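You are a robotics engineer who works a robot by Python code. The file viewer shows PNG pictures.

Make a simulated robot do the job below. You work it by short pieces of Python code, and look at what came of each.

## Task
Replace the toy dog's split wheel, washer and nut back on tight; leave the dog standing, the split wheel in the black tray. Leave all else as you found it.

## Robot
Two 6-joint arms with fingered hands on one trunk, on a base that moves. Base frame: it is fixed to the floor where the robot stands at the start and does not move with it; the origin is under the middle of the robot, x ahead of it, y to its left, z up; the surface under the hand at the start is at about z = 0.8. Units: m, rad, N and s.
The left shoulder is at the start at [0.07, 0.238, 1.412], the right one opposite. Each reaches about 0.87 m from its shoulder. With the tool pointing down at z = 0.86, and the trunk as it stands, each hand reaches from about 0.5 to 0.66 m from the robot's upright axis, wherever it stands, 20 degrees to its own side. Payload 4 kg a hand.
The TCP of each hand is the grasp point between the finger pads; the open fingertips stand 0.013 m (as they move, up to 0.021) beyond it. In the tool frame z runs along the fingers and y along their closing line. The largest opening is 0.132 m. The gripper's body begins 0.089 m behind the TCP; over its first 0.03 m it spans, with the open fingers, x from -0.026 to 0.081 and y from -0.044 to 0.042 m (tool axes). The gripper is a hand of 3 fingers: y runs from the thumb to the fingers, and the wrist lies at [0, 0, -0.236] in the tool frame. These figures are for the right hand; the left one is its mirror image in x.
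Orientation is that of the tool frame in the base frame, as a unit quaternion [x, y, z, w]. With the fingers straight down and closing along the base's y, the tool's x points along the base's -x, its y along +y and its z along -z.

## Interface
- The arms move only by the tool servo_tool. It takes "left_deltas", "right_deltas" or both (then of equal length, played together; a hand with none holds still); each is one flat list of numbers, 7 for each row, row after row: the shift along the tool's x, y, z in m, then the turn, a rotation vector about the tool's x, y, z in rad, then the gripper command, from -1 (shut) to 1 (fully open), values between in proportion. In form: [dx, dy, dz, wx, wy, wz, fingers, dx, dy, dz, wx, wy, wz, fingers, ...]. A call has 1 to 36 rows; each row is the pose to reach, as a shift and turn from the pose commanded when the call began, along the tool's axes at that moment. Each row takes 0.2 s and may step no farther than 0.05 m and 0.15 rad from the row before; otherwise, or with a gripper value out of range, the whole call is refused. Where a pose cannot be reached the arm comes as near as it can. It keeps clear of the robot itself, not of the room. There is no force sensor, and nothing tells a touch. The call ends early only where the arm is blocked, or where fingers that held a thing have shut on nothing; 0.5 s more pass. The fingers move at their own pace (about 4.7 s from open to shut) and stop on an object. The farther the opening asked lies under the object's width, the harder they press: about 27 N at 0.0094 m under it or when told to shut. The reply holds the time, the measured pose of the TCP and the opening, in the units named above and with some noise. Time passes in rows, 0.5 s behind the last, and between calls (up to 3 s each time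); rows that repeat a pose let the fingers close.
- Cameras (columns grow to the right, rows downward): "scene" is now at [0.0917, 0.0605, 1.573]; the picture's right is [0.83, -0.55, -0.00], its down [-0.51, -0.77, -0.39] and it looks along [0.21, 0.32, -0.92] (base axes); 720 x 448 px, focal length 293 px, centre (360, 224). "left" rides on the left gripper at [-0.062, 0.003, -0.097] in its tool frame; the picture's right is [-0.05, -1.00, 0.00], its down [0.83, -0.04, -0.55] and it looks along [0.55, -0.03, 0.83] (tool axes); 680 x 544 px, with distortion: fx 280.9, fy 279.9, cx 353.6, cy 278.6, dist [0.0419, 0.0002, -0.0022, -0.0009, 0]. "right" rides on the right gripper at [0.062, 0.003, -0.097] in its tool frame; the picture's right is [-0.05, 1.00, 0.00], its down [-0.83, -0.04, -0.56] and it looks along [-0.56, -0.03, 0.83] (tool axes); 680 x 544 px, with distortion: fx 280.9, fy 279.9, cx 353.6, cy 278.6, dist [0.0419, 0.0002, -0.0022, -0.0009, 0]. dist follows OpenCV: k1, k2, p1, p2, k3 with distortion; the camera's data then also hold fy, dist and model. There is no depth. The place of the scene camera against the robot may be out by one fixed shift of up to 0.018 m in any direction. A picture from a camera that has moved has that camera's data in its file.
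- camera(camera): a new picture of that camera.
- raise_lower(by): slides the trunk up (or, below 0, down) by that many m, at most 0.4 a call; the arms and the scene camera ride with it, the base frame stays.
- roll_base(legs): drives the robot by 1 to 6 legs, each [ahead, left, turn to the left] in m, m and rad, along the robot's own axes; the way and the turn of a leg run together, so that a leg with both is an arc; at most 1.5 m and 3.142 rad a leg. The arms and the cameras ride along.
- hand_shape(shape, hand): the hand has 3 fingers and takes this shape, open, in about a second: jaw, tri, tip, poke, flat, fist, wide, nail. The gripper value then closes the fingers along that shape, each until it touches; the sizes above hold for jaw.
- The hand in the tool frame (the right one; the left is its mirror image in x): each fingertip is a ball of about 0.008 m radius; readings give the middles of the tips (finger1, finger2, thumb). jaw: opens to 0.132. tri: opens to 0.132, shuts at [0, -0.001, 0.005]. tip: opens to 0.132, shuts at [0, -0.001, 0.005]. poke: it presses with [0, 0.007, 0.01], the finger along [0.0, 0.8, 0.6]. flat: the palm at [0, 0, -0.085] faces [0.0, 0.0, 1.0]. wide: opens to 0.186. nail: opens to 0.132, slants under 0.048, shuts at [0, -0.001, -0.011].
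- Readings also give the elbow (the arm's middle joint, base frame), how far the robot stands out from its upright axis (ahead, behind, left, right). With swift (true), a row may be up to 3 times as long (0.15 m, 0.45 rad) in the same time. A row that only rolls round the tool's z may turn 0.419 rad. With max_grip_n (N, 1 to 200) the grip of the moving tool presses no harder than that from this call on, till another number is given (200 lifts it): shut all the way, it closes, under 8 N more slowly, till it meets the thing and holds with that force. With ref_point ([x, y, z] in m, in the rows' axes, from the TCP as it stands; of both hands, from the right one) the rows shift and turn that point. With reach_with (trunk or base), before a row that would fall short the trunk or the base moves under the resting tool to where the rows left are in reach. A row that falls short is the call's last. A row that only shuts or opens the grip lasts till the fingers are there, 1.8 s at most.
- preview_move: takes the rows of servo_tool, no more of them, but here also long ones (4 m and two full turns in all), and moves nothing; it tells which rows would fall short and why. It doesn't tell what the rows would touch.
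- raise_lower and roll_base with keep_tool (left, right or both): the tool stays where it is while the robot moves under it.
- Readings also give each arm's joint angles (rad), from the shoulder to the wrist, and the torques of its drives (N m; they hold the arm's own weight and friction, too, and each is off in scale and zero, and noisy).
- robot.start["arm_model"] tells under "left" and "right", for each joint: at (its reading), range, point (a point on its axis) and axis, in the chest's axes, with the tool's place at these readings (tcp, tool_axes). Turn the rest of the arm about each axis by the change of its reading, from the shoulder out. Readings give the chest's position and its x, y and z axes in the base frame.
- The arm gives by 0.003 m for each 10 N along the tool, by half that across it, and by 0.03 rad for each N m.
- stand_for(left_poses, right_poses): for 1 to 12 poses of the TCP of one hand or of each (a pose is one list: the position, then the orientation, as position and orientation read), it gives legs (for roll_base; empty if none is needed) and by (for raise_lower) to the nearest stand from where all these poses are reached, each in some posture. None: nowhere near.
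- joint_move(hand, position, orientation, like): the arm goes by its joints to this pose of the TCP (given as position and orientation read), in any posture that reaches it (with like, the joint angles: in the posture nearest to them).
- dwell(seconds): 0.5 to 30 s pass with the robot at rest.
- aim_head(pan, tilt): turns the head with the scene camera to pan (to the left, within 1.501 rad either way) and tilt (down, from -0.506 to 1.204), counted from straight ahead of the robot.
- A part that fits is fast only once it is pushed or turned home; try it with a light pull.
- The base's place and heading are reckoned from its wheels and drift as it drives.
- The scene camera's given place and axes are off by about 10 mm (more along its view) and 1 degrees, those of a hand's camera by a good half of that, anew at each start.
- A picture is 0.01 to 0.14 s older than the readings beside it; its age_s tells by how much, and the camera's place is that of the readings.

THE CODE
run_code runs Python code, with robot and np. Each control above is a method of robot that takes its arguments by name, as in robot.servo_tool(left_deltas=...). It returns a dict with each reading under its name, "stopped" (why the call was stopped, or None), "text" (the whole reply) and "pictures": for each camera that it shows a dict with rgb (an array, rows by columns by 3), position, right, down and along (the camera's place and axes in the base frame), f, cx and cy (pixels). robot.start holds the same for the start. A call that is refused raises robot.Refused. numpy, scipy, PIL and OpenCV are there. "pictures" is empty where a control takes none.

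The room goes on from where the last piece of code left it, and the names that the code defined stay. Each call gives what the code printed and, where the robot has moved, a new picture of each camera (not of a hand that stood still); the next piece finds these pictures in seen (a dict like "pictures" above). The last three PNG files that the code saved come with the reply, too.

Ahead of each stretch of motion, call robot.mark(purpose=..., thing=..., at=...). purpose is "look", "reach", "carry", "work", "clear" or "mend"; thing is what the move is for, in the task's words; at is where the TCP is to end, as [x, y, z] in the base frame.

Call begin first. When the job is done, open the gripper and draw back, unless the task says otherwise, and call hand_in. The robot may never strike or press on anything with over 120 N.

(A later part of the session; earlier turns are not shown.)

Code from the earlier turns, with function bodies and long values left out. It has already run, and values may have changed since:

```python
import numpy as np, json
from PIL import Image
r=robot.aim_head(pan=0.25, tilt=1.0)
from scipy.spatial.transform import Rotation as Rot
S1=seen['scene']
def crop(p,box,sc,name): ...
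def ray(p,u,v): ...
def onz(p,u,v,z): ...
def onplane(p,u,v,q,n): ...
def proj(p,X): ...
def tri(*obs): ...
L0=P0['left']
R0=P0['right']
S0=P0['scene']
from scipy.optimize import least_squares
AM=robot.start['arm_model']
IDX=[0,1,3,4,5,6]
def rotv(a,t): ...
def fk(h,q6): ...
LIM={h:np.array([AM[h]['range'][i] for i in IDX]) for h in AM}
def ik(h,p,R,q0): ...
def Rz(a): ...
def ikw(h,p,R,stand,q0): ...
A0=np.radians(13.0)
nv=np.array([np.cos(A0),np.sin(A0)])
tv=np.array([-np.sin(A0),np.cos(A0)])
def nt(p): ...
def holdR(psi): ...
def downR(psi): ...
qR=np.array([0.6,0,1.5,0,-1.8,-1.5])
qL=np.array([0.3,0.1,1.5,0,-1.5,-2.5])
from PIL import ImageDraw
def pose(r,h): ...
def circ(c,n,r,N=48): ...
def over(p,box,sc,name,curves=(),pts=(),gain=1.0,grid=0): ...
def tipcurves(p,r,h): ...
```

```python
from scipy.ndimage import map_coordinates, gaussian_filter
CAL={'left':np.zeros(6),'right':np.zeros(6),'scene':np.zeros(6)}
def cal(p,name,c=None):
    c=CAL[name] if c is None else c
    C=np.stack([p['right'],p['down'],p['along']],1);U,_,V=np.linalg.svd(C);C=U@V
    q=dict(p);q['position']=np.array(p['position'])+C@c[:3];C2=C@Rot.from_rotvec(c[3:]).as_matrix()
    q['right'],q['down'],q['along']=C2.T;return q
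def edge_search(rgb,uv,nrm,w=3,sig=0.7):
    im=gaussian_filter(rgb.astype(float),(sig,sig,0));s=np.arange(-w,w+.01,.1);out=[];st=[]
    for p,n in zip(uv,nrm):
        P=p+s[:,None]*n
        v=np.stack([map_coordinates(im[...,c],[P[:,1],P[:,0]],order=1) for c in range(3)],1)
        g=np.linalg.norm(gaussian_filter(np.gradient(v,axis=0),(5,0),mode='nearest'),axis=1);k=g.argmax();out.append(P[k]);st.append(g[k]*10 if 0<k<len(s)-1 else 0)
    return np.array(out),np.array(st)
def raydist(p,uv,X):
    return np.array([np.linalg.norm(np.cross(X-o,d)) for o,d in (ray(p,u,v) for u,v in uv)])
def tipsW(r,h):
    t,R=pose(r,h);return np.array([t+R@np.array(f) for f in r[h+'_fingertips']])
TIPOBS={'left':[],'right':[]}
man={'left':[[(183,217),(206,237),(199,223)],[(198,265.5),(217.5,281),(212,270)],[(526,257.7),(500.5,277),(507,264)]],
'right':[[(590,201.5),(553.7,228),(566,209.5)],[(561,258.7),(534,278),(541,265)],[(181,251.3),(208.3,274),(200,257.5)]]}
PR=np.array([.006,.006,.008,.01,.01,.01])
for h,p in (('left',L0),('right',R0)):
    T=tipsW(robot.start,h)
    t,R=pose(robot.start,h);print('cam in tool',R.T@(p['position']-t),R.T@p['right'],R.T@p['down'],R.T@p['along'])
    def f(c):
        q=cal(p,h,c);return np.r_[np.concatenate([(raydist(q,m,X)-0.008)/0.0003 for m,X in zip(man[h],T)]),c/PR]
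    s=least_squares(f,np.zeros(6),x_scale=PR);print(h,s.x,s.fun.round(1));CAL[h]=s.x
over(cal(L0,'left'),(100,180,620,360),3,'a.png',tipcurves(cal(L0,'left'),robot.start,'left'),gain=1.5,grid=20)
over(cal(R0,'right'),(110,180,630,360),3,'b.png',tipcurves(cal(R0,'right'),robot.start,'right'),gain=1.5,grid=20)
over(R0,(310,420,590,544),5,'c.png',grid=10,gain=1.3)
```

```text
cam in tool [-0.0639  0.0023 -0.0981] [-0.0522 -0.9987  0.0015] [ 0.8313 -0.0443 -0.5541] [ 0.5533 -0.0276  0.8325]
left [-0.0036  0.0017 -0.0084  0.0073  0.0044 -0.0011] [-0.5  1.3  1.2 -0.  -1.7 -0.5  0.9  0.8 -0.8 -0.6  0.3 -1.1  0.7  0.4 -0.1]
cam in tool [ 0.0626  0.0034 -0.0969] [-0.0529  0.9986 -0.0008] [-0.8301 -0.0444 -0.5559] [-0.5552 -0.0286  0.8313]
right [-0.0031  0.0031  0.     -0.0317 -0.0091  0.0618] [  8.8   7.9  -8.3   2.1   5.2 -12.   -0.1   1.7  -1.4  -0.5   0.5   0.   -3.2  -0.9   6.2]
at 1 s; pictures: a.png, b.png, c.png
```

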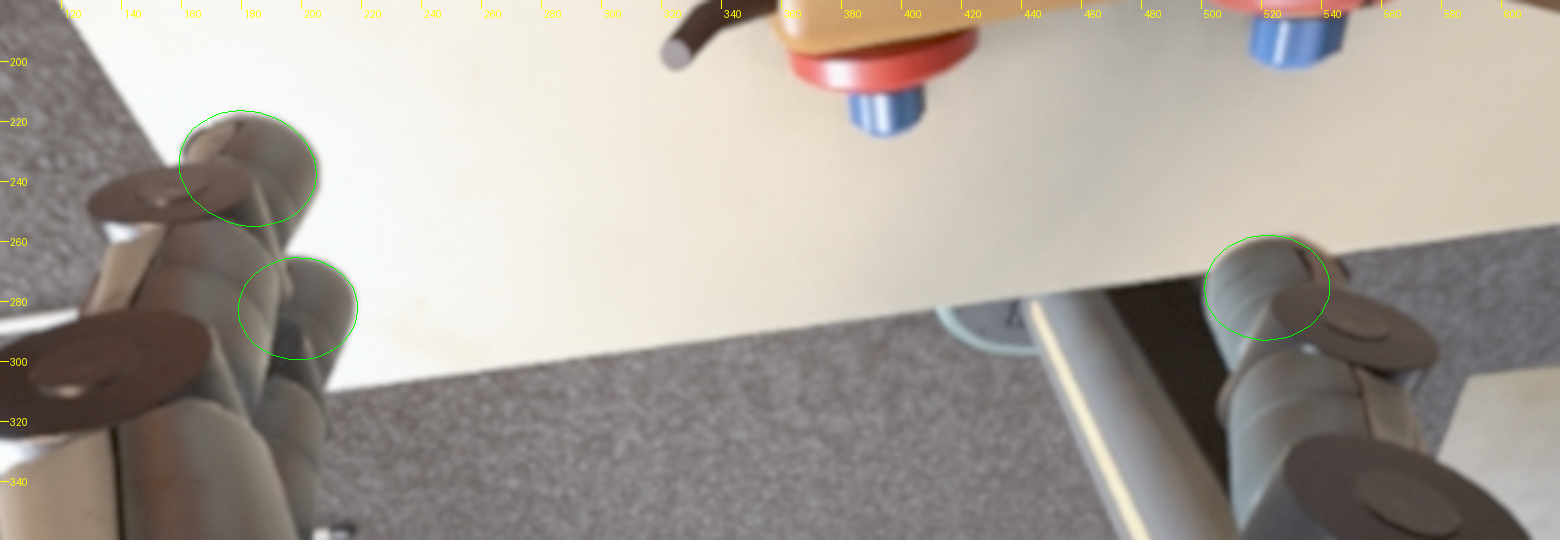

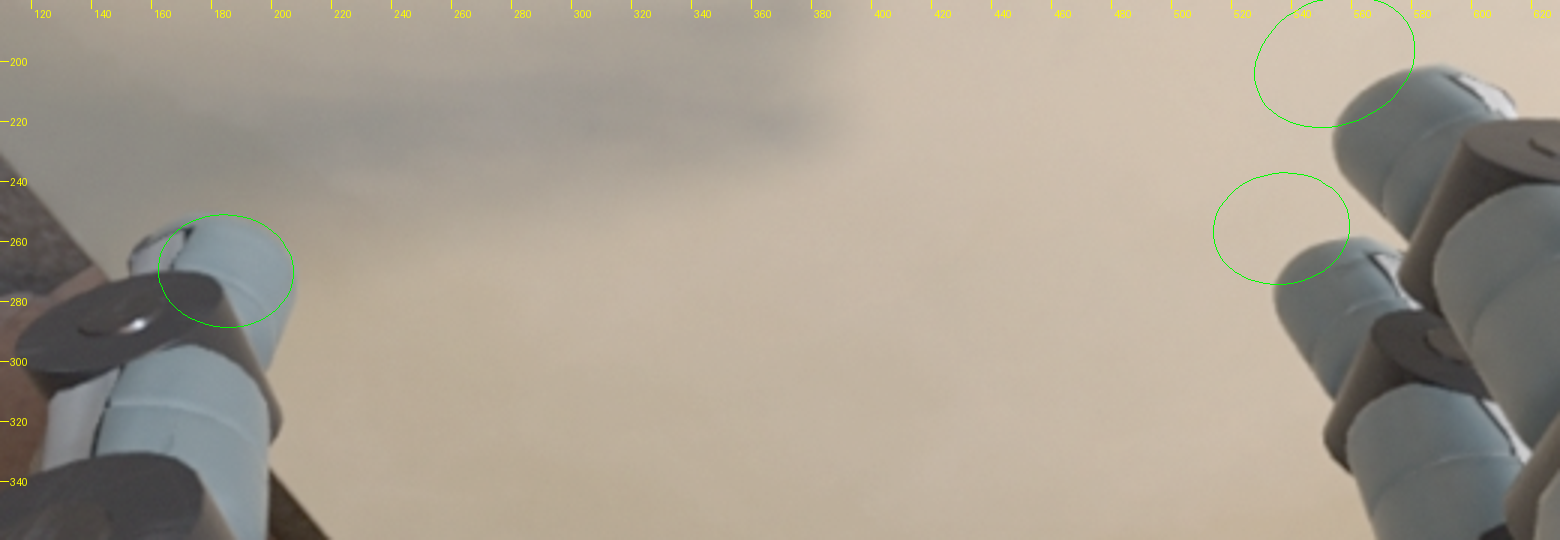

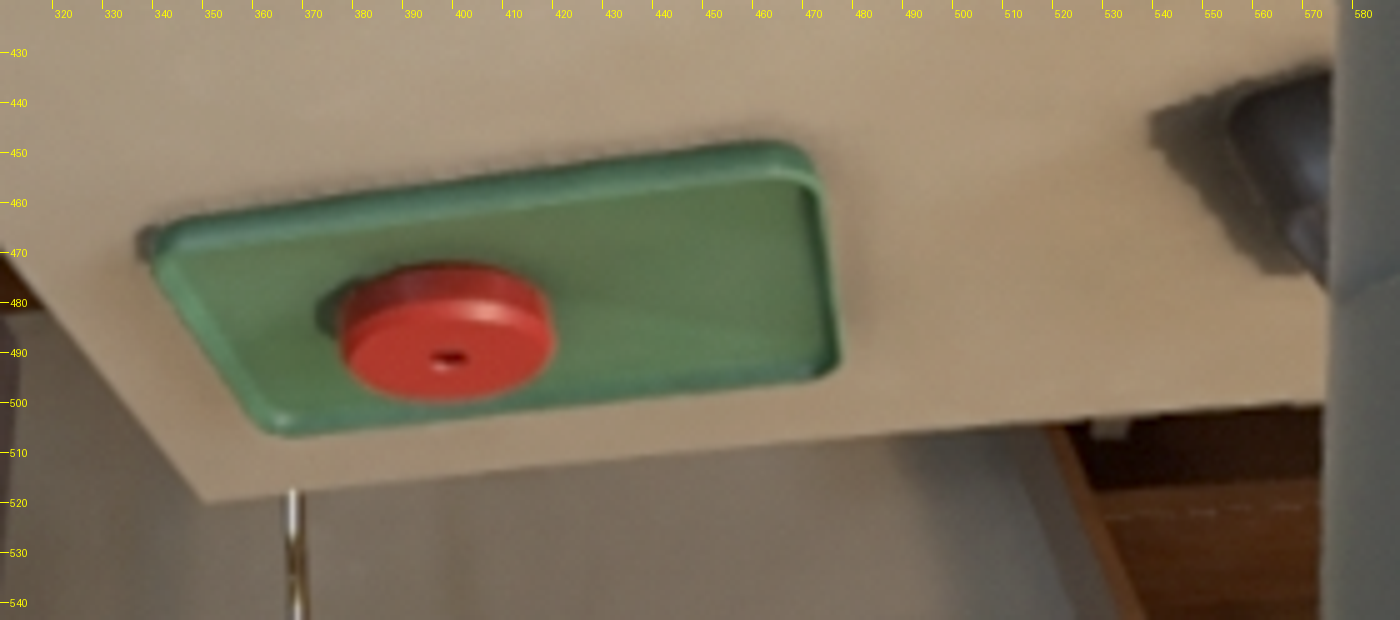

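```python
r1=r
ties=[[('scene',S1,131.5,337.3),('left',L0,209,310)][:0],
 [('scene',S1,507.2,152.5),('right',R0,350,520)],
 [('scene',S1,483.4,179.5),('right',R0,399.3,491.7),('scene',S0,671.7,258.7)],
 [('scene',S1,219.3,260),('left',L0,324.6,197.6)],
 [('scene',S1,296.8,279.2),('left',L0,556.6,175)],
 [('scene',S1,297.7,292.2),('left',L0,532,190)],
 [('scene',S1,247.4,290.8),('left',L0,395,213.5)],
 [('scene',S1,256.2,255.3),('left',L0,384.2,93.5)]]
ties=[t for t in ties if t]
TL=tipsW(r1,'left');TR=tipsW(r1,'right')
known=[(S1,TL[0],184.5,231.3),(S1,TL[1],178.7,240),(S1,TL[2],242.5,250),(S1,TR[1],472.5,288.5),(S1,TR[0],472,298.3)]
PRS=np.array([.012,.012,.018,.017,.017,.017])
edgeobs=[('scene',S1,132,337.5),('scene',S1,300,342.5),('scene',S1,520,349.3),('left',L0,220,309.2),('left',L0,490,271.7),('left',L0,610,255.3),('right',R0,30,133.5),('right',R0,388,0)]
def f(x):
    C={'left':x[:6],'right':x[6:12],'scene':x[12:18]};zt=x[18];o=[C['left']/PR,C['right']/PR,C['scene']/PRS,[(zt-0.8)/0.01]]
    for h,p in (('left',L0),('right',R0)):
        q=cal(p,h,C[h]);o+= [(raydist(q,m,X)-0.008)/0.0004 for m,X in zip(man[h],tipsW(robot.start,h))]
    for t in ties:
        ob=[(cal(p,n,C[n]),u,v) for n,p,u,v in t];X,_=tri(*ob)
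        o+=[(proj(q,X)-[u,v])/1.5 for q,u,v in ob]
    o+=[(proj(cal(p,'scene',C['scene']),X)-[u,v])/0.8 for p,X,u,v in known]
    nn=np.array([np.cos(x[19]),np.sin(x[19])])
    o.append([(onz(cal(p,n,C[n]),u,v,zt)[:2]@nn-x[20])/0.002 for n,p,u,v in edgeobs])
    return np.concatenate(o)
x0=np.r_[CAL['left'],[-.009,0,.008,0,0,0],np.zeros(6),0.8,A0,0.284]
s=least_squares(f,x0,x_scale=0.01);x=s.x;print(x[:6],x[6:12],x[12:18],x[18:],sep='\n');print(s.fun.round(1))
CAL.update(left=x[:6],right=x[6:12],scene=x[12:18])
for t in ties: print(tri(*[(cal(p,n),u,v) for n,p,u,v in t]))
```

```text
[-0.0025  0.001  -0.0084  0.0016 -0.0023 -0.0023]
[-0.0081  0.0005  0.0074 -0.008  -0.0026 -0.0006]
[-0.0122 -0.0023  0.0046 -0.0041 -0.0057 -0.0006]
[0.7954 0.2259 0.283 ]
[-0.4  0.2 -1.   0.2 -0.2 -0.2 -1.4  0.1  0.9 -0.8 -0.3 -0.1 -1.  -0.2  0.3 -0.2 -0.3 -0.  -0.5 -0.3  1.2  1.  -0.3 -1.4 -0.6  0.7  0.7 -0.4 -1.2  0.2 -2.
  1.7 -0.   1.1  0.6 -0.1 -0.5 -0.3  0.1 -0.4  0.3  0.1  0.6 -0.1  0.   0.4 -0.7  0.1 -0.  -0.3  0.3 -0.   0.   0.  -0.   0.1 -0.1 -0.4  0.4  0.  -0.  -0.
  0.   0.  -0.  -0.1  0.2 -0.  -0.   0.3  0.2 -1.2 -0.5  0.2  0.8 -0.1  0.5  0.1 -0.1 -0.7  0.1  0.  -0.3  0.6  0.2]
(array([ 1.0584, -0.2877,  0.8019]), [0.0012613590889983448, 0.001261359088998245])
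(array([ 0.8805, -0.2025,  0.8203]), [0.002970005257560997, 0.00030818734044904897, 0.003054254357606538])
(array([0.3589, 0.4638, 0.9092]), [0.0004994498631512412, 0.0004994498631512357])
(array([0.3736, 0.2694, 0.8655]), [3.1224572657229265e-05, 3.1224572657328856e-05])
(array([0.3513, 0.2642, 0.8328]), [0.0006520158071763499, 0.0006520158071763193])
(array([0.3213, 0.3959, 0.8317]), [2.1881676260040093e-05, 2.1881676260231522e-05])
(array([0.4243, 0.4194, 0.83  ]), [0.00023009762420960327, 0.00023009762420981374])
at 1 s; pictures: none, as the robot has not moved
```

```python
D=dict(wb=0.135,rw=0.035,w0=0.022,tw=0.013,rs=0.017,ts=0.006,rn=0.0135,ln=0.024,bw=0.02,top=0.055,bot=-0.015)
def dogT(x,y,z,yaw): return np.array([x,y,z]),Rz(yaw)   # axes: forward, left, up
def dogcurves(T,D,body=True):
    o,R=T;cs=[]
    for sf in (1,-1):
        for sl in (1,-1):
            for l,rr in [(D['w0'],D['rw']),(D['w0']+D['tw'],D['rw']),(D['w0']+D['tw']+D['ts'],D['rs']),(D['w0']+D['tw']+D['ts']+D['ln'],D['rn'])]:
                cs.append(circ(o+R@[sf*D['wb']/2,sl*l,0],R[:,1],rr))
    if body:
        for sl in (1,-1):
            for u in (D['top'],):
                cs.append(np.array([o+R@[f,sl*D['bw'],u] for f in np.linspace(-0.09,0.09,10)]))
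    return cs
yaw=A0-np.pi/2
rear=np.array([0.3728,0.4077,0.831]);DT=dogT(*(rear+Rz(yaw)@[D['wb']/2,0,0]),yaw);print(DT[0])
over(cal(L0,'left'),(310,10,680,240),4,'a.png',dogcurves(DT,D),grid=20)
over(cal(S1,'scene'),(205,235,345,305),10,'b.png',dogcurves(DT,D),grid=10)
over(cal(S0,'scene'),(370,150,470,240),10,'c.png',dogcurves(DT,D),grid=10)
```

```text
[0.388  0.3419 0.831 ]
at 1 s; pictures: a.png, b.png, c.png
```

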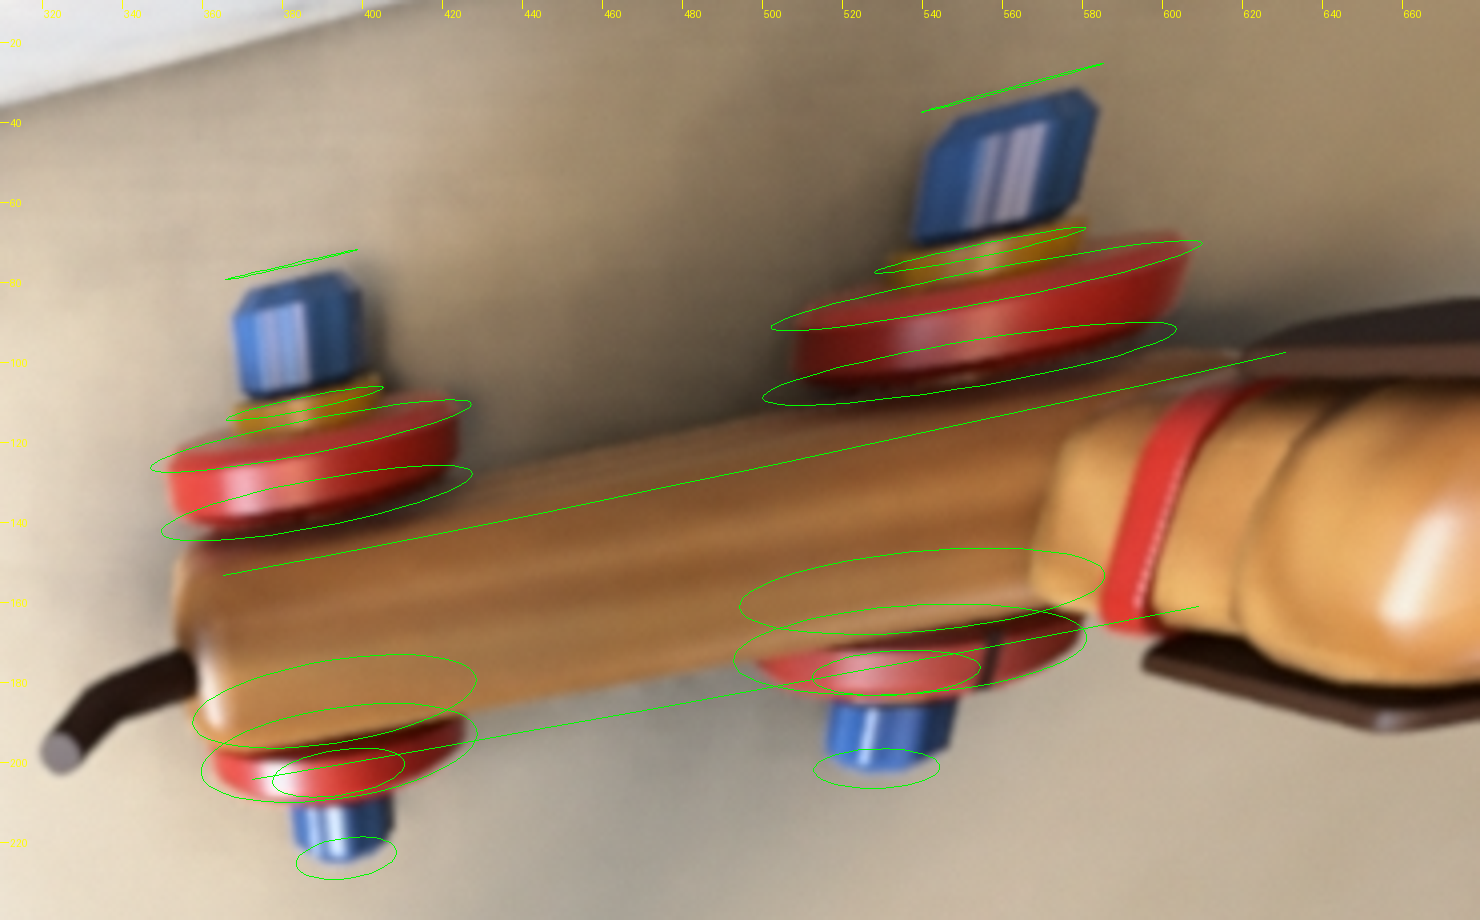

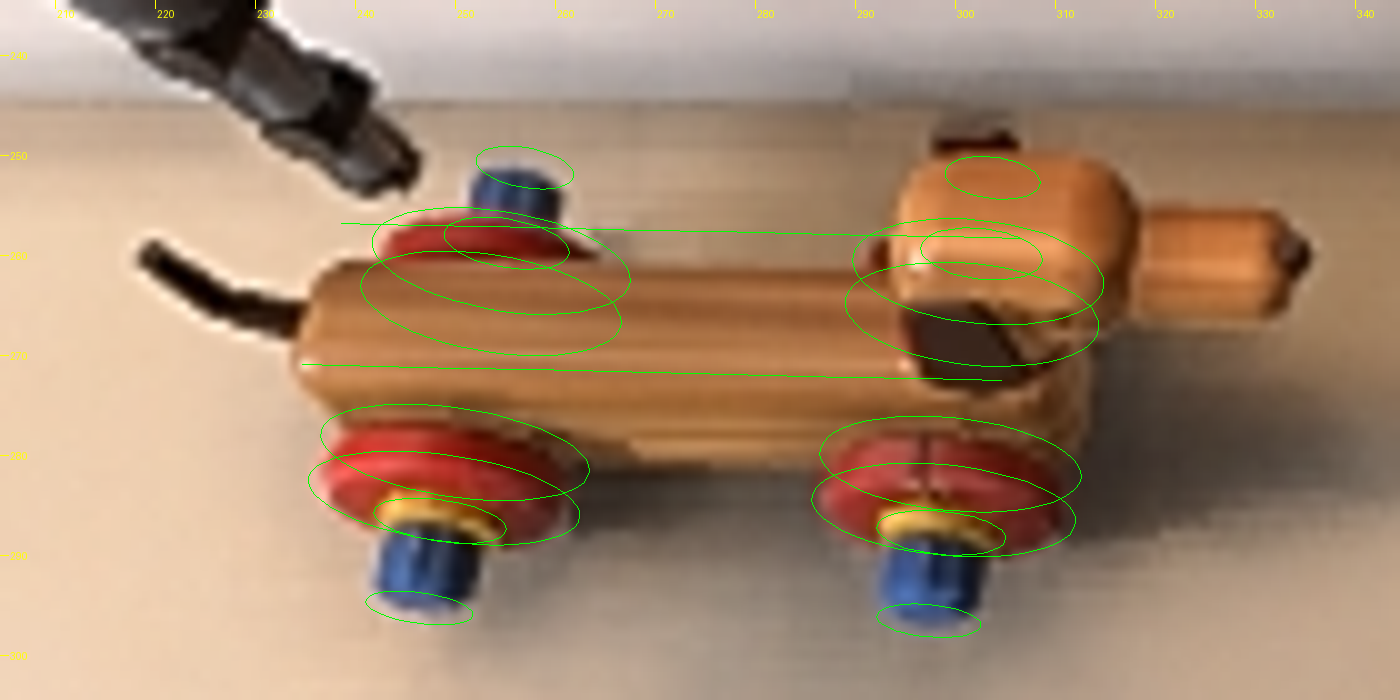

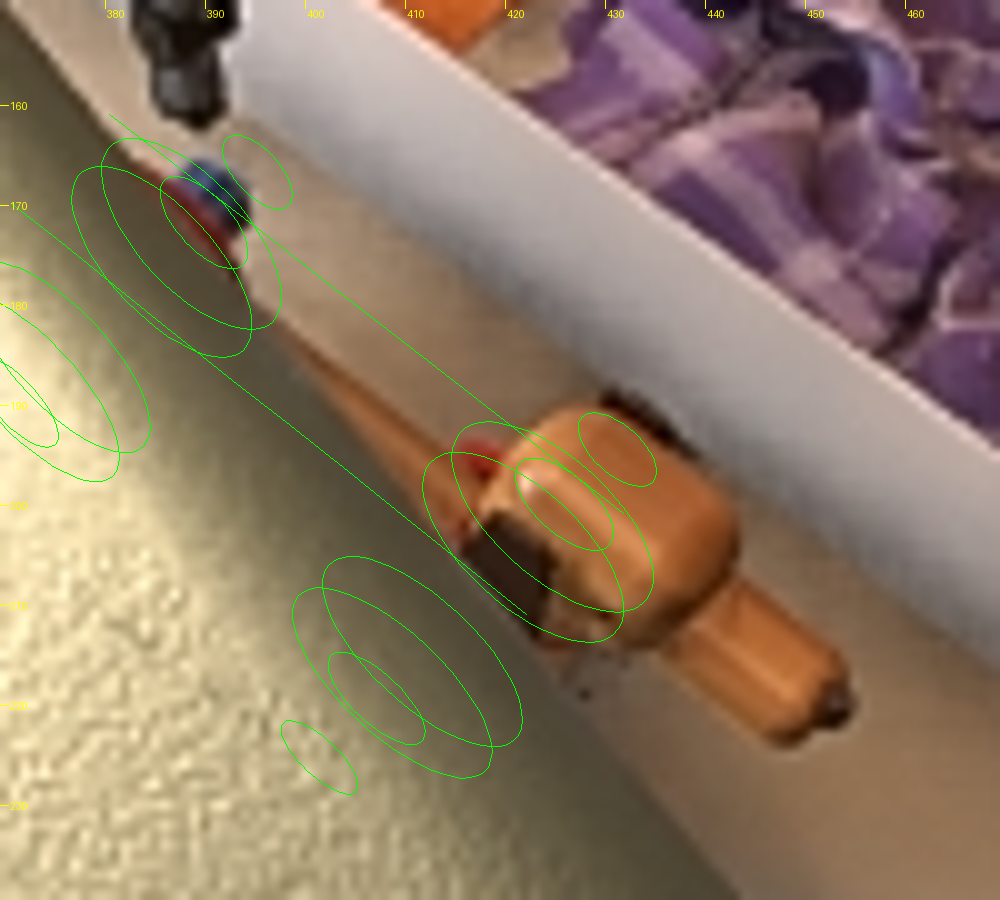

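```python
from scipy.spatial import ConvexHull
def cyl(c0,ax,l0,l1,r,ch0=0.001,ch1=0.001,N=40):
    return np.vstack([circ(c0+ax*l,ax,rr,N)[:-1] for l,rr in((l0,r-ch0),(l0+ch0,r),(l1-ch1,r),(l1,r-ch1))])
def hull(p,X):
    uv=proj(p,X);h=ConvexHull(uv);return uv[h.vertices],h.equations,X[np.r_[h.vertices,h.vertices[0]]]
def sd(p,X,uv):
    e=hull(p,X)[1];return (np.array(uv)@e[:,:2].T+e[:,2]).max(1)
def part(T,D,sf,sl,k):
    o,R=T;c=o+R[:,0]*sf*D['wb']/2;ax=R[:,1]*sl;a=D['w0'];b=a+D['tw'];c2=b+D['ts']
    if k=='w': return cyl(c,ax,a,b,D['rw'],.002,.002)
    if k=='s': return cyl(c,ax,b,c2,D['rs'],.0003,.0003)
    if k=='n': return cyl(c,ax,c2,c2+D['ln'],D['rn'],.001,.003)
def z4(*a): return [((x/4+310-.5),(y/4+10-.5)) for x,y in a]
def z10(*a): return [((x/10+205-.5),(y/10+235-.5)) for x,y in a]
OBS=[('left',L0,(-1,1,'n'),z4((300,279),(234,330),(239,380),(361,310),(362,350))),
('left',L0,(1,1,'n'),z4((1020,102),(924,165),(914,220),(1096,125),(1085,180))),
('left',L0,(-1,1,'s'),z4((234,420),(381,385),(375,374),(238,404))),
('left',L0,(1,1,'s'),z4((888,272),(1084,232),(1080,217),(895,253))),
('left',L0,(-1,1,'w'),z4((169,480),(458,430),(230,526),(320,514),(400,492),(420,394),(210,440))),
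('left',L0,(1,1,'w'),z4((795,350),(1184,268),(860,386),(980,370),(1100,340),(1150,233),(850,296))),
('left',L0,(-1,-1,'w'),z4((215,760),(290,803),(420,780),(465,730))),
('left',L0,(1,-1,'w'),z4((780,682),(880,700),(1000,682),(1075,640))),
('left',L0,(-1,-1,'n'),z4((291,820),(340,863),(394,815))),
('left',L0,(1,-1,'n'),z4((827,735),(880,772),(954,720))),
('scene',S1,(-1,-1,'n'),z10((375,570),(425,612),(481,565))),
('scene',S1,(1,-1,'n'),z10((880,580),(930,628),(987,580))),
('scene',S1,(-1,-1,'w'),z10((321,475),(420,424),(566,495))),
('scene',S1,(1,-1,'w'),z10((818,495),(920,435),(1063,505))),
('scene',S1,(-1,1,'n'),z10((470,195),(515,167),(562,200))),
]
keys=['wb','rw','w0','tw','rs','ts','rn','ln']
def f(x):
    T=dogT(*x[:4]);d=dict(D);d.update(zip(keys,x[4:]))
    return np.concatenate([sd(cal(p,n),part(T,d,*k),uv) for n,p,k,uv in OBS])
s=least_squares(f,np.r_[DT[0],yaw,[D[k] for k in keys]],x_scale=0.001,diff_step=1e-4);print(s.x,s.fun.round(1))
DT=dogT(*s.x[:4]);D.update(zip(keys,s.x[4:]));print(D);DT0=DT;yaw0=s.x[3]
def todog(X,T=None):
    T=T or DT;return (np.array(X)-T[0])@T[1]
for nm,p,n,uv in [('L far',L0,'left',z4((620,450))),('L near',L0,'left',z4((620,683))),('S far',S1,'scene',z10((700,268))),('S near',S1,'scene',z10((700,468)))]:
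    print(nm,[todog(onz(cal(p,n),*uv[0],DT[0][2]+u))[1:].round(4) for u in(-0.01,0.02,0.05)])
Lc=cal(L0,'left');Sc=cal(S1,'scene')
print('tail',todog([0.3589,0.4638,0.9092]))
print('ear top rear',todog(tri((Lc,*z4((1388,722))[0]),(Sc,*z10((905,305))[0]))[0]),tri((Lc,*z4((1388,722))[0]),(Sc,*z10((905,305))[0]))[1])
print('ear low rear',todog(tri((Lc,*z4((1147,660))[0]),(Sc,*z10((925,380))[0]))[0]))
for nm,p,uv in [('neck base',Lc,z4((1045,510))),('collar',Lc,z4((1150,500))),('body rear',Lc,z4((200,665))),('nose',Sc,z10((1305,255))),('head top',Sc,z10((1010,230))),('body front',Sc,z10((1092,380)))]:
    print(nm,todog(onplane(p,*uv[0],DT[0],DT[1][:,1])))
```

```text
[ 0.3881  0.3414  0.8324 -1.3437  0.1357  0.0315  0.0241  0.0129  0.0158  0.0062  0.0131  0.0191] [ 0.2  0.2  0.4 -0.1 -0.5  0.5 -0.3 -0.2  0.1  0.7 -0.2  0.5  0.6 -0.   0.3 -0.6 -0.8  0.4  0.   0.2  0.5  0.5 -0.1  0.5 -0.7 -0.4  0.5  0.2  0.1 -0.8  0.4
 -0.7 -0.4 -0.1  0.3  0.1 -0.3  0.8 -0.3 -0.2  0.6 -0.9 -0.   0.1 -0.5 -0.5 -0.1  0.3 -0.   0.6  0.7 -0.1  0.1 -0.6 -0.4  1.  -0.5 -0.4 -0.2 -0.9 -0.3]
{'wb': np.float64(0.13571774167129996), 'rw': np.float64(0.03154495219409329), 'w0': np.float64(0.02408640723808514), 'tw': np.float64(0.012899259110120078), 'rs': np.float64(0.01577481442439032), 'ts': np.float64(0.006200028239822893), 'rn': np.float64(0.01311681470614849), 'ln': np.float64(0.019145290551958617), 'bw': 0.02, 'top': 0.055, 'bot': -0.015}
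L far [array([ 0.0184, -0.01  ]), array([0.0227, 0.02  ]), array([0.0271, 0.05  ])]
L near [array([-0.034, -0.01 ]), array([-0.0244,  0.02  ]), array([-0.0147,  0.05  ])]
S far [array([ 0.0388, -0.01  ]), array([0.025, 0.02 ]), array([0.0112, 0.05  ])]
S near [array([-0.021, -0.01 ]), array([-0.0324,  0.02  ]), array([-0.0439,  0.05  ])]
tail [-0.1258 -0.0009  0.0768]
ear top rear [ 0.0767 -0.0239  0.1099] [0.0009936984075459587, 0.0009936984075457392]
ear low rear [ 0.0734 -0.0245  0.0657]
neck base [ 0.0654 -0.      0.0414]
collar [ 0.078  -0.      0.0495]
body rear [-0.0981  0.      0.0337]
nose [0.1684 0.     0.09  ]
head top [0.0966 0.     0.1005]
body front [ 0.104  -0.      0.0078]
at 1 s; pictures: none, as the robot has not moved
```

```python
Rc=cal(R0,'right');t,R=pose(robot.start,'right')
def intool(p,u,v,t,R,x): return (onplane(p,u,v,t+R[:,0]*x,R[:,0])-t)@R
for nm,uv,x in [('thumb dist',(150,286),0.009),('thumb mid',(122,365),0.011),('mid outer',(65,392),0.011),('mid inner',(178,342),0.011),('prox',(133,540),0.010),('f1 dist',(636,233),0.021)]:
    print(nm,intool(Rc,*uv,t,R,x))
t,R=pose(robot.start,'left')
for nm,uv,x in [('thumb dist',(552,288),-0.009),('thumb mid',(570,350),-0.011),('f1 dist',(157,244),-0.021),('f1 mid',(126,303),-0.023),('f1 mid outer',(83,313),-0.023),('f1 base',(150,520),-0.024),('th base',(545,540),-0.012)]:
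    print(nm,intool(Lc,*uv,t,R,x))
over(S0,(320,0,440,180),6,'a.png',grid=10,gain=1.5)
over(S1,(455,220,615,360),7,'b.png',grid=10,gain=1.5)
```

```text
thumb dist [ 0.009  -0.0721 -0.0175]
thumb mid [ 0.011  -0.0571 -0.0504]
mid outer [ 0.011  -0.0637 -0.0564]
mid inner [ 0.011  -0.0485 -0.0444]
prox [ 0.01   -0.0364 -0.0785]
f1 dist [ 0.021   0.0677 -0.0204]
thumb dist [-0.009  -0.0726 -0.0176]
thumb mid [-0.011  -0.057  -0.0509]
f1 dist [-0.021   0.0682 -0.0202]
f1 mid [-0.023   0.0557 -0.0533]
f1 mid outer [-0.023   0.0619 -0.0572]
f1 base [-0.024   0.0263 -0.0929]
th base [-0.012  -0.0267 -0.0906]
at 1 s; pictures: a.png, b.png
```

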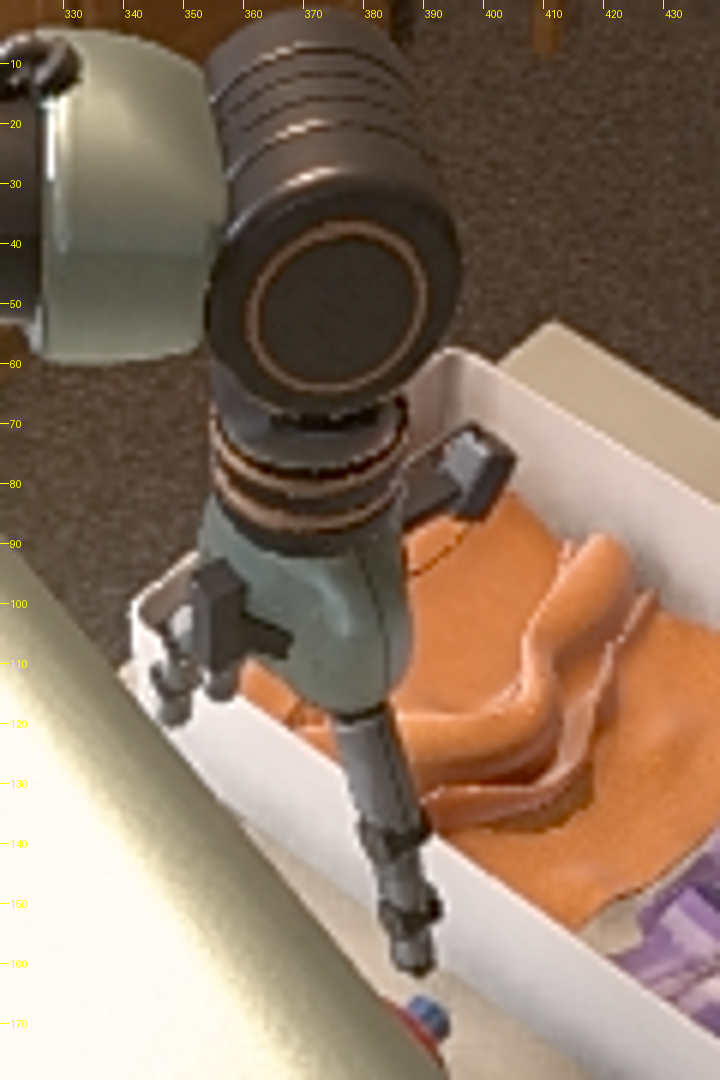

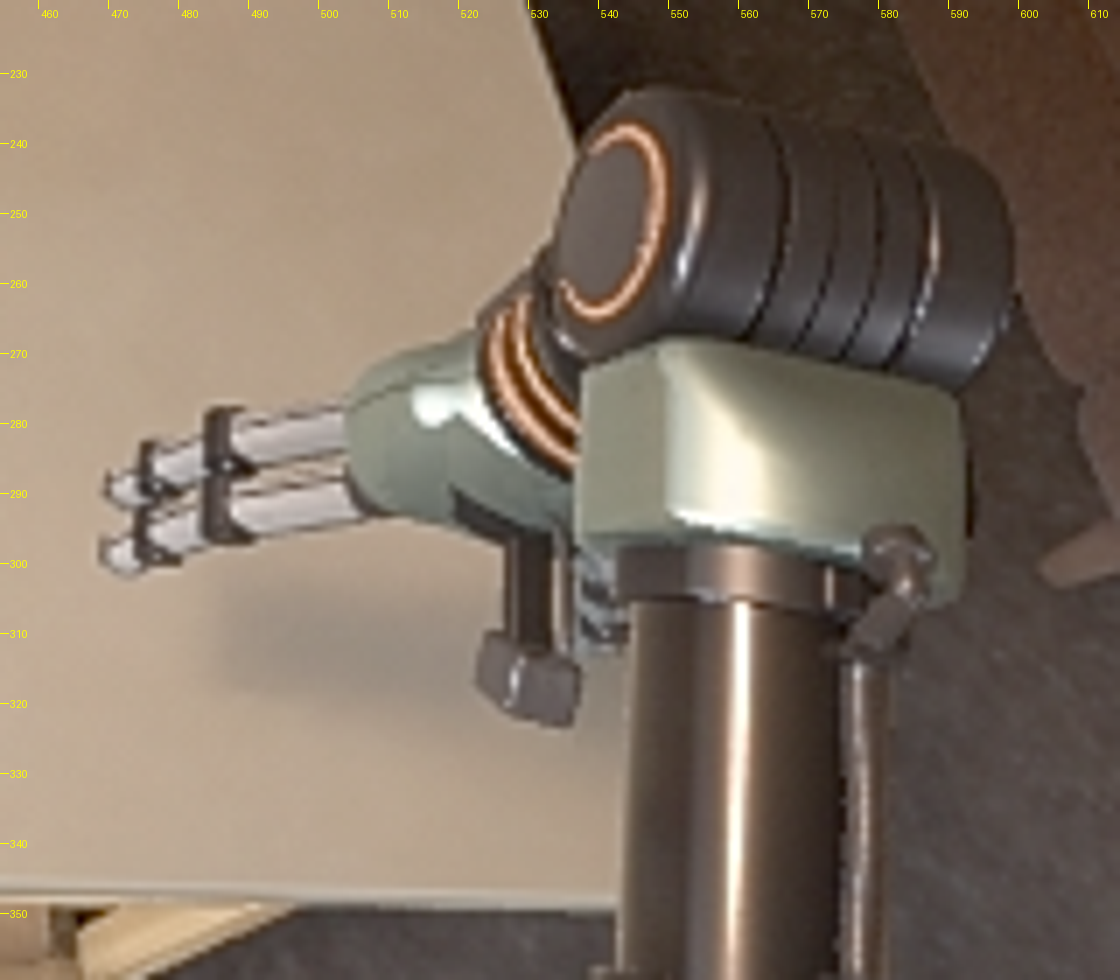

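```python
t,R=pose(robot.start,'left')
def box(t,R,lo,hi):
    c=[[lo[0],lo[1]],[hi[0],lo[1]],[hi[0],hi[1]],[lo[0],hi[1]],[lo[0],lo[1]]]
    return [np.array([t+R@[a,b,z] for a,b in c]) for z in (lo[2],hi[2])]
cs=box(t,R,(0.055,-0.015,-0.119),(0.081,0.015,-0.089))+box(t,R,(-0.081,-0.015,-0.119),(-0.055,0.015,-0.089))
a=over(cal(S0,'scene'),(320,50,440,180),6,'a.png',cs+tipcurves(cal(S0,'scene'),robot.start,'left'),grid=10,gain=1.5)
b=over(Sc,(130,170,260,270),7,'b.png',cs,grid=10,gain=1.5)
t2,R2=pose(robot.start,'right')
over(Sc,(455,240,585,340),7,'c.png',box(t2,R2,(0.055,-0.015,-0.119),(0.081,0.015,-0.089)),grid=10,gain=1.5)
```

```text
at 1 s; pictures: a.png, b.png, c.png
```

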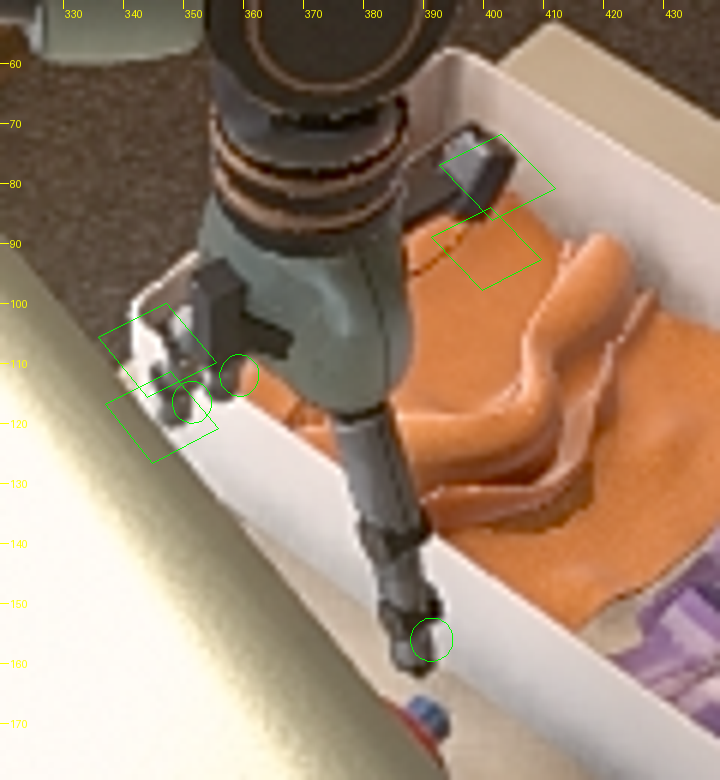

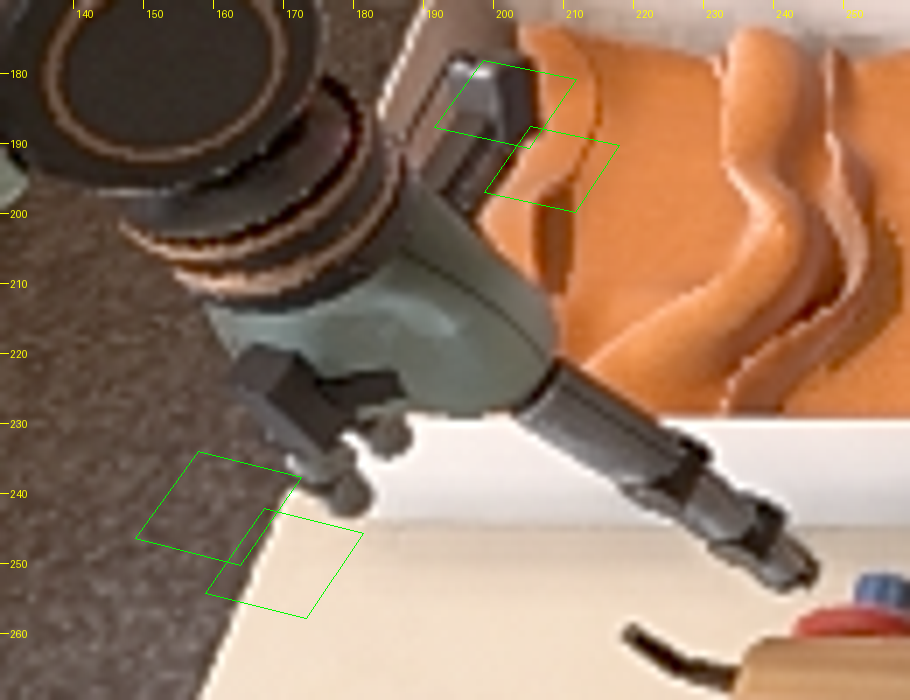

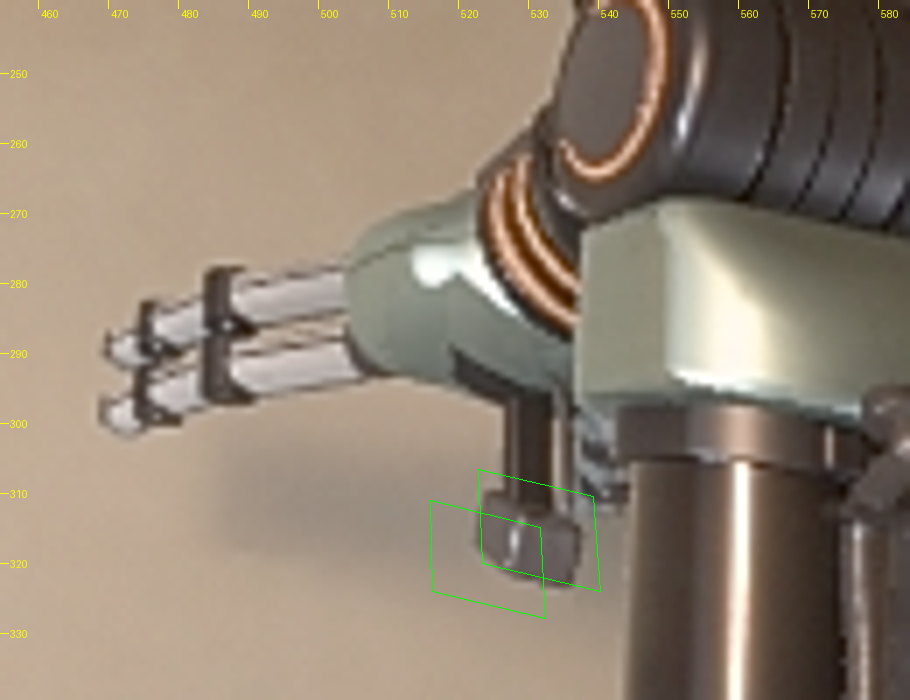

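```python
TILT=np.radians(20)
# tool in dog frame
zg=np.array([np.sin(TILT),0,-np.cos(TILT)]);xg=np.array([-np.cos(TILT),0,-np.sin(TILT)]);RG=np.stack([xg,np.cross(zg,xg),zg],1)
PG=np.array([0.004,0,0.010])-0.011*zg
def sideT(axle_xy,fh,zc=0.863):
    f=np.array([np.cos(fh),np.sin(fh),0]);l=np.array([0,0,-1.]);R=np.stack([f,l,np.cross(f,l)],1)
    return np.r_[axle_xy,zc]-f*D['wb']/2,R
def toolfor(T): return T[0]+T[1]@PG,T[1]@RG
st0=(0.0016,0.0013,0,1.4163)
qL0=np.array(robot.start['left_joint angles'])[IDX]
print('grasp now',ikw('left',*toolfor(DT),st0,qL0+[0,0,0,0,0,-1.3]))
NEW=np.array([0.8805,-0.2025,0.825]);BLK=np.array([0.80,0.085,0.83])
for thd,tb in ((25,-0.10),(30,-0.12),(35,-0.14)):
    b=0.03*nv+tb*tv;th=A0+np.radians(thd)
    print('=== stand',thd,tb,b)
    for z in (1.36,1.30,1.22):
        st=(b[0],b[1],th,z);print(' z',z)
        q,e,el,w=ikw('left',*toolfor(DT),st,np.array([0.3,0.1,1.5,0,-1.5,0]));print('   dog',q.round(2),round(e,3))
        for nm,p in (('new',NEW),('blk',BLK)):
            q,e,el,w=ikw('right',p,downR(th+np.pi),st,qR);print('   '+nm,q.round(2),round(e,3))
        for ax,ay,fh in ((0.50,-0.17,-10),(0.50,-0.20,-25)):
            a=b+Rz(th)[:2,:2]@[ax,ay];T=sideT(a,th+np.radians(fh))
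            q,e,el,w=ikw('left',*toolfor(T),st,np.array([0.3,0.,1.2,1.5,-1.3,1.5]))
            print('   hold',ax,ay,fh,q.round(2),round(e,3),'elb',nt(el).round(2),el[2].round(2),'wr',nt(w).round(2),'axle',nt(a).round(2),'nose',nt(T[0]+T[1]@[0.17,0,0.1]).round(2))
            for zz in (0.90,0.98):
                q,e,el,w=ikw('right',np.r_[a,zz],downR(th+np.pi),st,qR);print('      right',zz,q.round(2),round(e,3))
```

```text
grasp now (array([-0.145 ,  0.5576,  1.591 ,  0.9033, -1.3712,  0.181 ]), np.float64(8.025808935754619e-11), array([0.0601, 0.4074, 1.1398]), array([0.37  , 0.4199, 1.0749]))
=== stand 25 -0.1 [ 0.0517 -0.0907]
 z 1.36
   dog [ 0.5  -0.06  1.11  0.27 -1.75 -0.37] 0.0
   new [ 0.93  0.54  0.19  0.33 -1.12 -2.14] 0.046
   blk [ 1.03  0.12  0.19  0.06 -1.13 -1.69] 0.049
   hold 0.5 -0.17 -10 [ 0.18 -0.26  0.79  1.49 -1.25  0.97] 0.0 elb [0.1  0.11] 1.06 wr [0.35 0.15] axle [ 0.55 -0.04] nose [0.63 0.08]
      right 0.9 [ 0.31 -0.2   1.58 -0.2  -1.89 -1.57] 0.0
      right 0.98 [ 0.35 -0.26  1.72 -0.3  -2.01 -1.62] 0.025
   hold 0.5 -0.2 -25 [ 0.58 -0.24  0.19  1.46 -1.37  0.79] 0.012 elb [0.2  0.16] 1.11 wr [0.41 0.17] axle [ 0.57 -0.07] nose [0.67 0.03]
      right 0.9 [ 0.3  -0.11  1.6  -0.12 -1.9  -1.57] 0.0
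      right 0.98 [ 0.34 -0.16  1.73 -0.19 -2.01 -1.61] 0.031
 z 1.3
   dog [ 0.51 -0.07  1.28  0.28 -1.92 -0.32] 0.0
   new [ 1.02  0.57  0.19  0.29 -1.25 -2.15] 0.026
   blk [ 1.12  0.12  0.19  0.05 -1.25 -1.7 ] 0.03
   hold 0.5 -0.17 -10 [ 0.04 -0.31  1.18  1.35 -1.29  1.22] 0.0 elb [0.07 0.07] 0.99 wr [0.35 0.15] axle [ 0.55 -0.04] nose [0.63 0.08]
      right 0.9 [ 0.35 -0.24  1.69 -0.26 -2.01 -1.61] 0.012
      right 0.98 [ 0.34 -0.4   1.84 -0.52 -2.01 -1.73] 0.061
   hold 0.5 -0.2 -25 [ 0.34 -0.28  0.79  1.34 -1.46  1.15] 0.0 elb [0.15 0.12] 1.02 wr [0.42 0.17] axle [ 0.57 -0.07] nose [0.67 0.03]
      right 0.9 [ 0.34 -0.14  1.7  -0.15 -2.01 -1.59] 0.017
      right 0.98 [ 0.34 -0.3   1.85 -0.42 -2.01 -1.71] 0.07
 z 1.22
   dog [ 0.58 -0.06  1.35  0.33 -2.01 -0.26] 0.034
   new [ 1.16  0.59  0.19  0.22 -1.41 -2.16] 0.007
   blk [ 1.24  0.13  0.19  0.04 -1.41 -1.7 ] 0.011
   hold 0.5 -0.17 -10 [-0.05 -0.4   1.52  1.19 -1.38  1.48] 0.0 elb [0.06 0.04] 0.92 wr [0.35 0.15] axle [ 0.55 -0.04] nose [0.63 0.08]
      right 0.9 [ 0.34 -0.4   1.84 -0.52 -2.01 -1.73] 0.061
      right 0.98 [ 0.41 -0.4   1.89 -0.54 -2.01 -1.76] 0.109
   hold 0.5 -0.2 -25 [ 0.21 -0.34  1.22  1.24 -1.54  1.45] 0.0 elb [0.12 0.08] 0.93 wr [0.42 0.17] axle [ 0.57 -0.07] nose [0.67 0.03]
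      right 0.9 [ 0.34 -0.3   1.85 -0.42 -2.01 -1.71] 0.07
      right 0.98 [ 0.38 -0.4   1.95 -0.6  -2.01 -1.82] 0.112
=== stand 30 -0.12 [ 0.0562 -0.1102]
 z 1.36
   dog [ 0.62 -0.12  0.91  0.22 -1.69 -0.44] 0.0
   new [ 0.89  0.61  0.19  0.4  -1.13 -2.22] 0.034
   blk [ 1.02  0.18  0.19  0.1  -1.14 -1.76] 0.039
   hold 0.5 -0.17 -10 [ 0.18 -0.26  0.79  1.49 -1.25  0.97] 0.0 elb [0.08 0.09] 1.06 wr [0.33 0.16] axle [ 0.55 -0.02] nose [0.61 0.11]
      right 0.9 [ 0.31 -0.2   1.58 -0.2  -1.89 -1.57] 0.0
      right 0.98 [ 0.35 -0.26  1.72 -0.3  -2.01 -1.62] 0.025
   hold 0.5 -0.2 -25 [ 0.58 -0.24  0.19  1.46 -1.37  0.79] 0.012 elb [0.18 0.15] 1.11 wr [0.38 0.18] axle [ 0.56 -0.04] nose [0.66 0.07]
      right 0.9 [ 0.3  -0.11  1.6  -0.12 -1.9  -1.57] 0.0
      right 0.98 [ 0.34 -0.16  1.73 -0.19 -2.01 -1.61] 0.031
 z 1.3
   dog [ 0.61 -0.13  1.11  0.22 -1.88 -0.39] 0.0
   new [ 0.99  0.64  0.19  0.35 -1.26 -2.23] 0.014
   blk [ 1.11  0.19  0.19  0.09 -1.27 -1.76] 0.02
   hold 0.5 -0.17 -10 [ 0.04 -0.31  1.18  1.35 -1.29  1.22] 0.0 elb [0.06 0.06] 0.99 wr [0.33 0.16] axle [ 0.55 -0.02] nose [0.61 0.11]
      right 0.9 [ 0.35 -0.24  1.69 -0.26 -2.01 -1.61] 0.012
      right 0.98 [ 0.34 -0.4   1.84 -0.52 -2.01 -1.73] 0.061
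   hold 0.5 -0.2 -25 [ 0.34 -0.28  0.79  1.34 -1.46  1.15] 0.0 elb [0.13 0.11] 1.02 wr [0.39 0.19] axle [ 0.56 -0.04] nose [0.66 0.07]
      right 0.9 [ 0.34 -0.14  1.7  -0.15 -2.01 -1.59] 0.017
      right 0.98 [ 0.34 -0.3   1.85 -0.42 -2.01 -1.71] 0.07
 z 1.22
   dog [ 0.69 -0.14  1.2   0.25 -2.01 -0.33] 0.021
   new [ 0.95  0.69  0.48  0.38 -1.55 -2.17] 0.0
   blk [ 1.23  0.2   0.19  0.06 -1.43 -1.77] 0.001
   hold 0.5 -0.17 -10 [-0.05 -0.4   1.52  1.19 -1.38  1.48] 0.0 elb [0.05 0.02] 0.92 wr [0.33 0.16] axle [ 0.55 -0.02] nose [0.61 0.11]
      right 0.9 [ 0.34 -0.4   1.84 -0.52 -2.01 -1.73] 0.061
      right 0.98 [ 0.41 -0.4   1.89 -0.54 -2.01 -1.76] 0.109
   hold 0.5 -0.2 -25 [ 0.21 -0.34  1.22  1.24 -1.54  1.45] 0.0 elb [0.11 0.07] 0.93 wr [0.39 0.19] axle [ 0.56 -0.04] nose [0.66 0.07]
      right 0.9 [ 0.34 -0.3   1.85 -0.42 -2.01 -1.71] 0.07
      right 0.98 [ 0.38 -0.4   1.95 -0.6  -2.01 -1.82] 0.112
=== stand 35 -0.14 [ 0.0607 -0.1297]
 z 1.36
   dog [ 0.78 -0.17  0.62  0.19 -1.58 -0.5 ] 0.0
   new [ 0.84  0.68  0.19  0.47 -1.15 -2.3 ] 0.023
   blk [ 1.    0.25  0.19  0.14 -1.16 -1.83] 0.03
   hold 0.5 -0.17 -10 [ 0.18 -0.26  0.79  1.49 -1.25  0.97] 0.0 elb [0.07 0.08] 1.06 wr [0.3  0.16] axle [0.54 0.01] nose [0.59 0.14]
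      right 0.9 [ 0.31 -0.2   1.58 -0.2  -1.89 -1.57] 0.0
      right 0.98 [ 0.35 -0.26  1.72 -0.3  -2.01 -1.62] 0.025
   hold 0.5 -0.2 -25 [ 0.58 -0.24  0.19  1.46 -1.37  0.79] 0.012 elb [0.15 0.14] 1.11 wr [0.36 0.19] axle [ 0.55 -0.02] nose [0.64 0.1 ]
      right 0.9 [ 0.3  -0.11  1.6  -0.12 -1.9  -1.57] 0.0
      right 0.98 [ 0.34 -0.16  1.73 -0.19 -2.01 -1.61] 0.031
 z 1.3
   dog [ 0.73 -0.18  0.9   0.18 -1.8  -0.45] 0.0
   new [ 0.94  0.71  0.19  0.41 -1.28 -2.31] 0.003
   blk [ 1.1   0.26  0.19  0.12 -1.28 -1.84] 0.01
   hold 0.5 -0.17 -10 [ 0.04 -0.31  1.18  1.35 -1.29  1.22] 0.0 elb [0.04 0.04] 0.99 wr [0.3  0.16] axle [0.54 0.01] nose [0.59 0.14]
      right 0.9 [ 0.35 -0.24  1.69 -0.26 -2.01 -1.61] 0.012
      right 0.98 [ 0.34 -0.4   1.84 -0.52 -2.01 -1.73] 0.061
   hold 0.5 -0.2 -25 [ 0.34 -0.28  0.79  1.34 -1.46  1.15] 0.0 elb [0.11 0.1 ] 1.02 wr [0.37 0.2 ] axle [ 0.55 -0.02] nose [0.64 0.1 ]
      right 0.9 [ 0.34 -0.14  1.7  -0.15 -2.01 -1.59] 0.017
      right 0.98 [ 0.34 -0.3   1.85 -0.42 -2.01 -1.71] 0.07
 z 1.22
   dog [ 0.77 -0.2   1.08  0.19 -2.01 -0.39] 0.003
   new [ 0.74  0.81  0.7   0.56 -1.62 -2.15] 0.0
   blk [ 1.03  0.28  0.56  0.14 -1.61 -1.81] 0.0
   hold 0.5 -0.17 -10 [-0.05 -0.4   1.52  1.19 -1.38  1.48] 0.0 elb [0.03 0.  ] 0.92 wr [0.3  0.16] axle [0.54 0.01] nose [0.59 0.14]
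      right 0.9 [ 0.34 -0.4   1.84 -0.52 -2.01 -1.73] 0.061
      right 0.98 [ 0.41 -0.4   1.89 -0.54 -2.01 -1.76] 0.109
   hold 0.5 -0.2 -25 [ 0.21 -0.34  1.22  1.24 -1.54  1.45] 0.0 elb [0.09 0.06] 0.93 wr [0.37 0.2 ] axle [ 0.55 -0.02] nose [0.64 0.1 ]
      right 0.9 [ 0.34 -0.3   1.85 -0.42 -2.01 -1.71] 0.07
      right 0.98 [ 0.38 -0.4   1.95 -0.6  -2.01 -1.82] 0.112
at 1 s; pictures: none, as the robot has not moved
```

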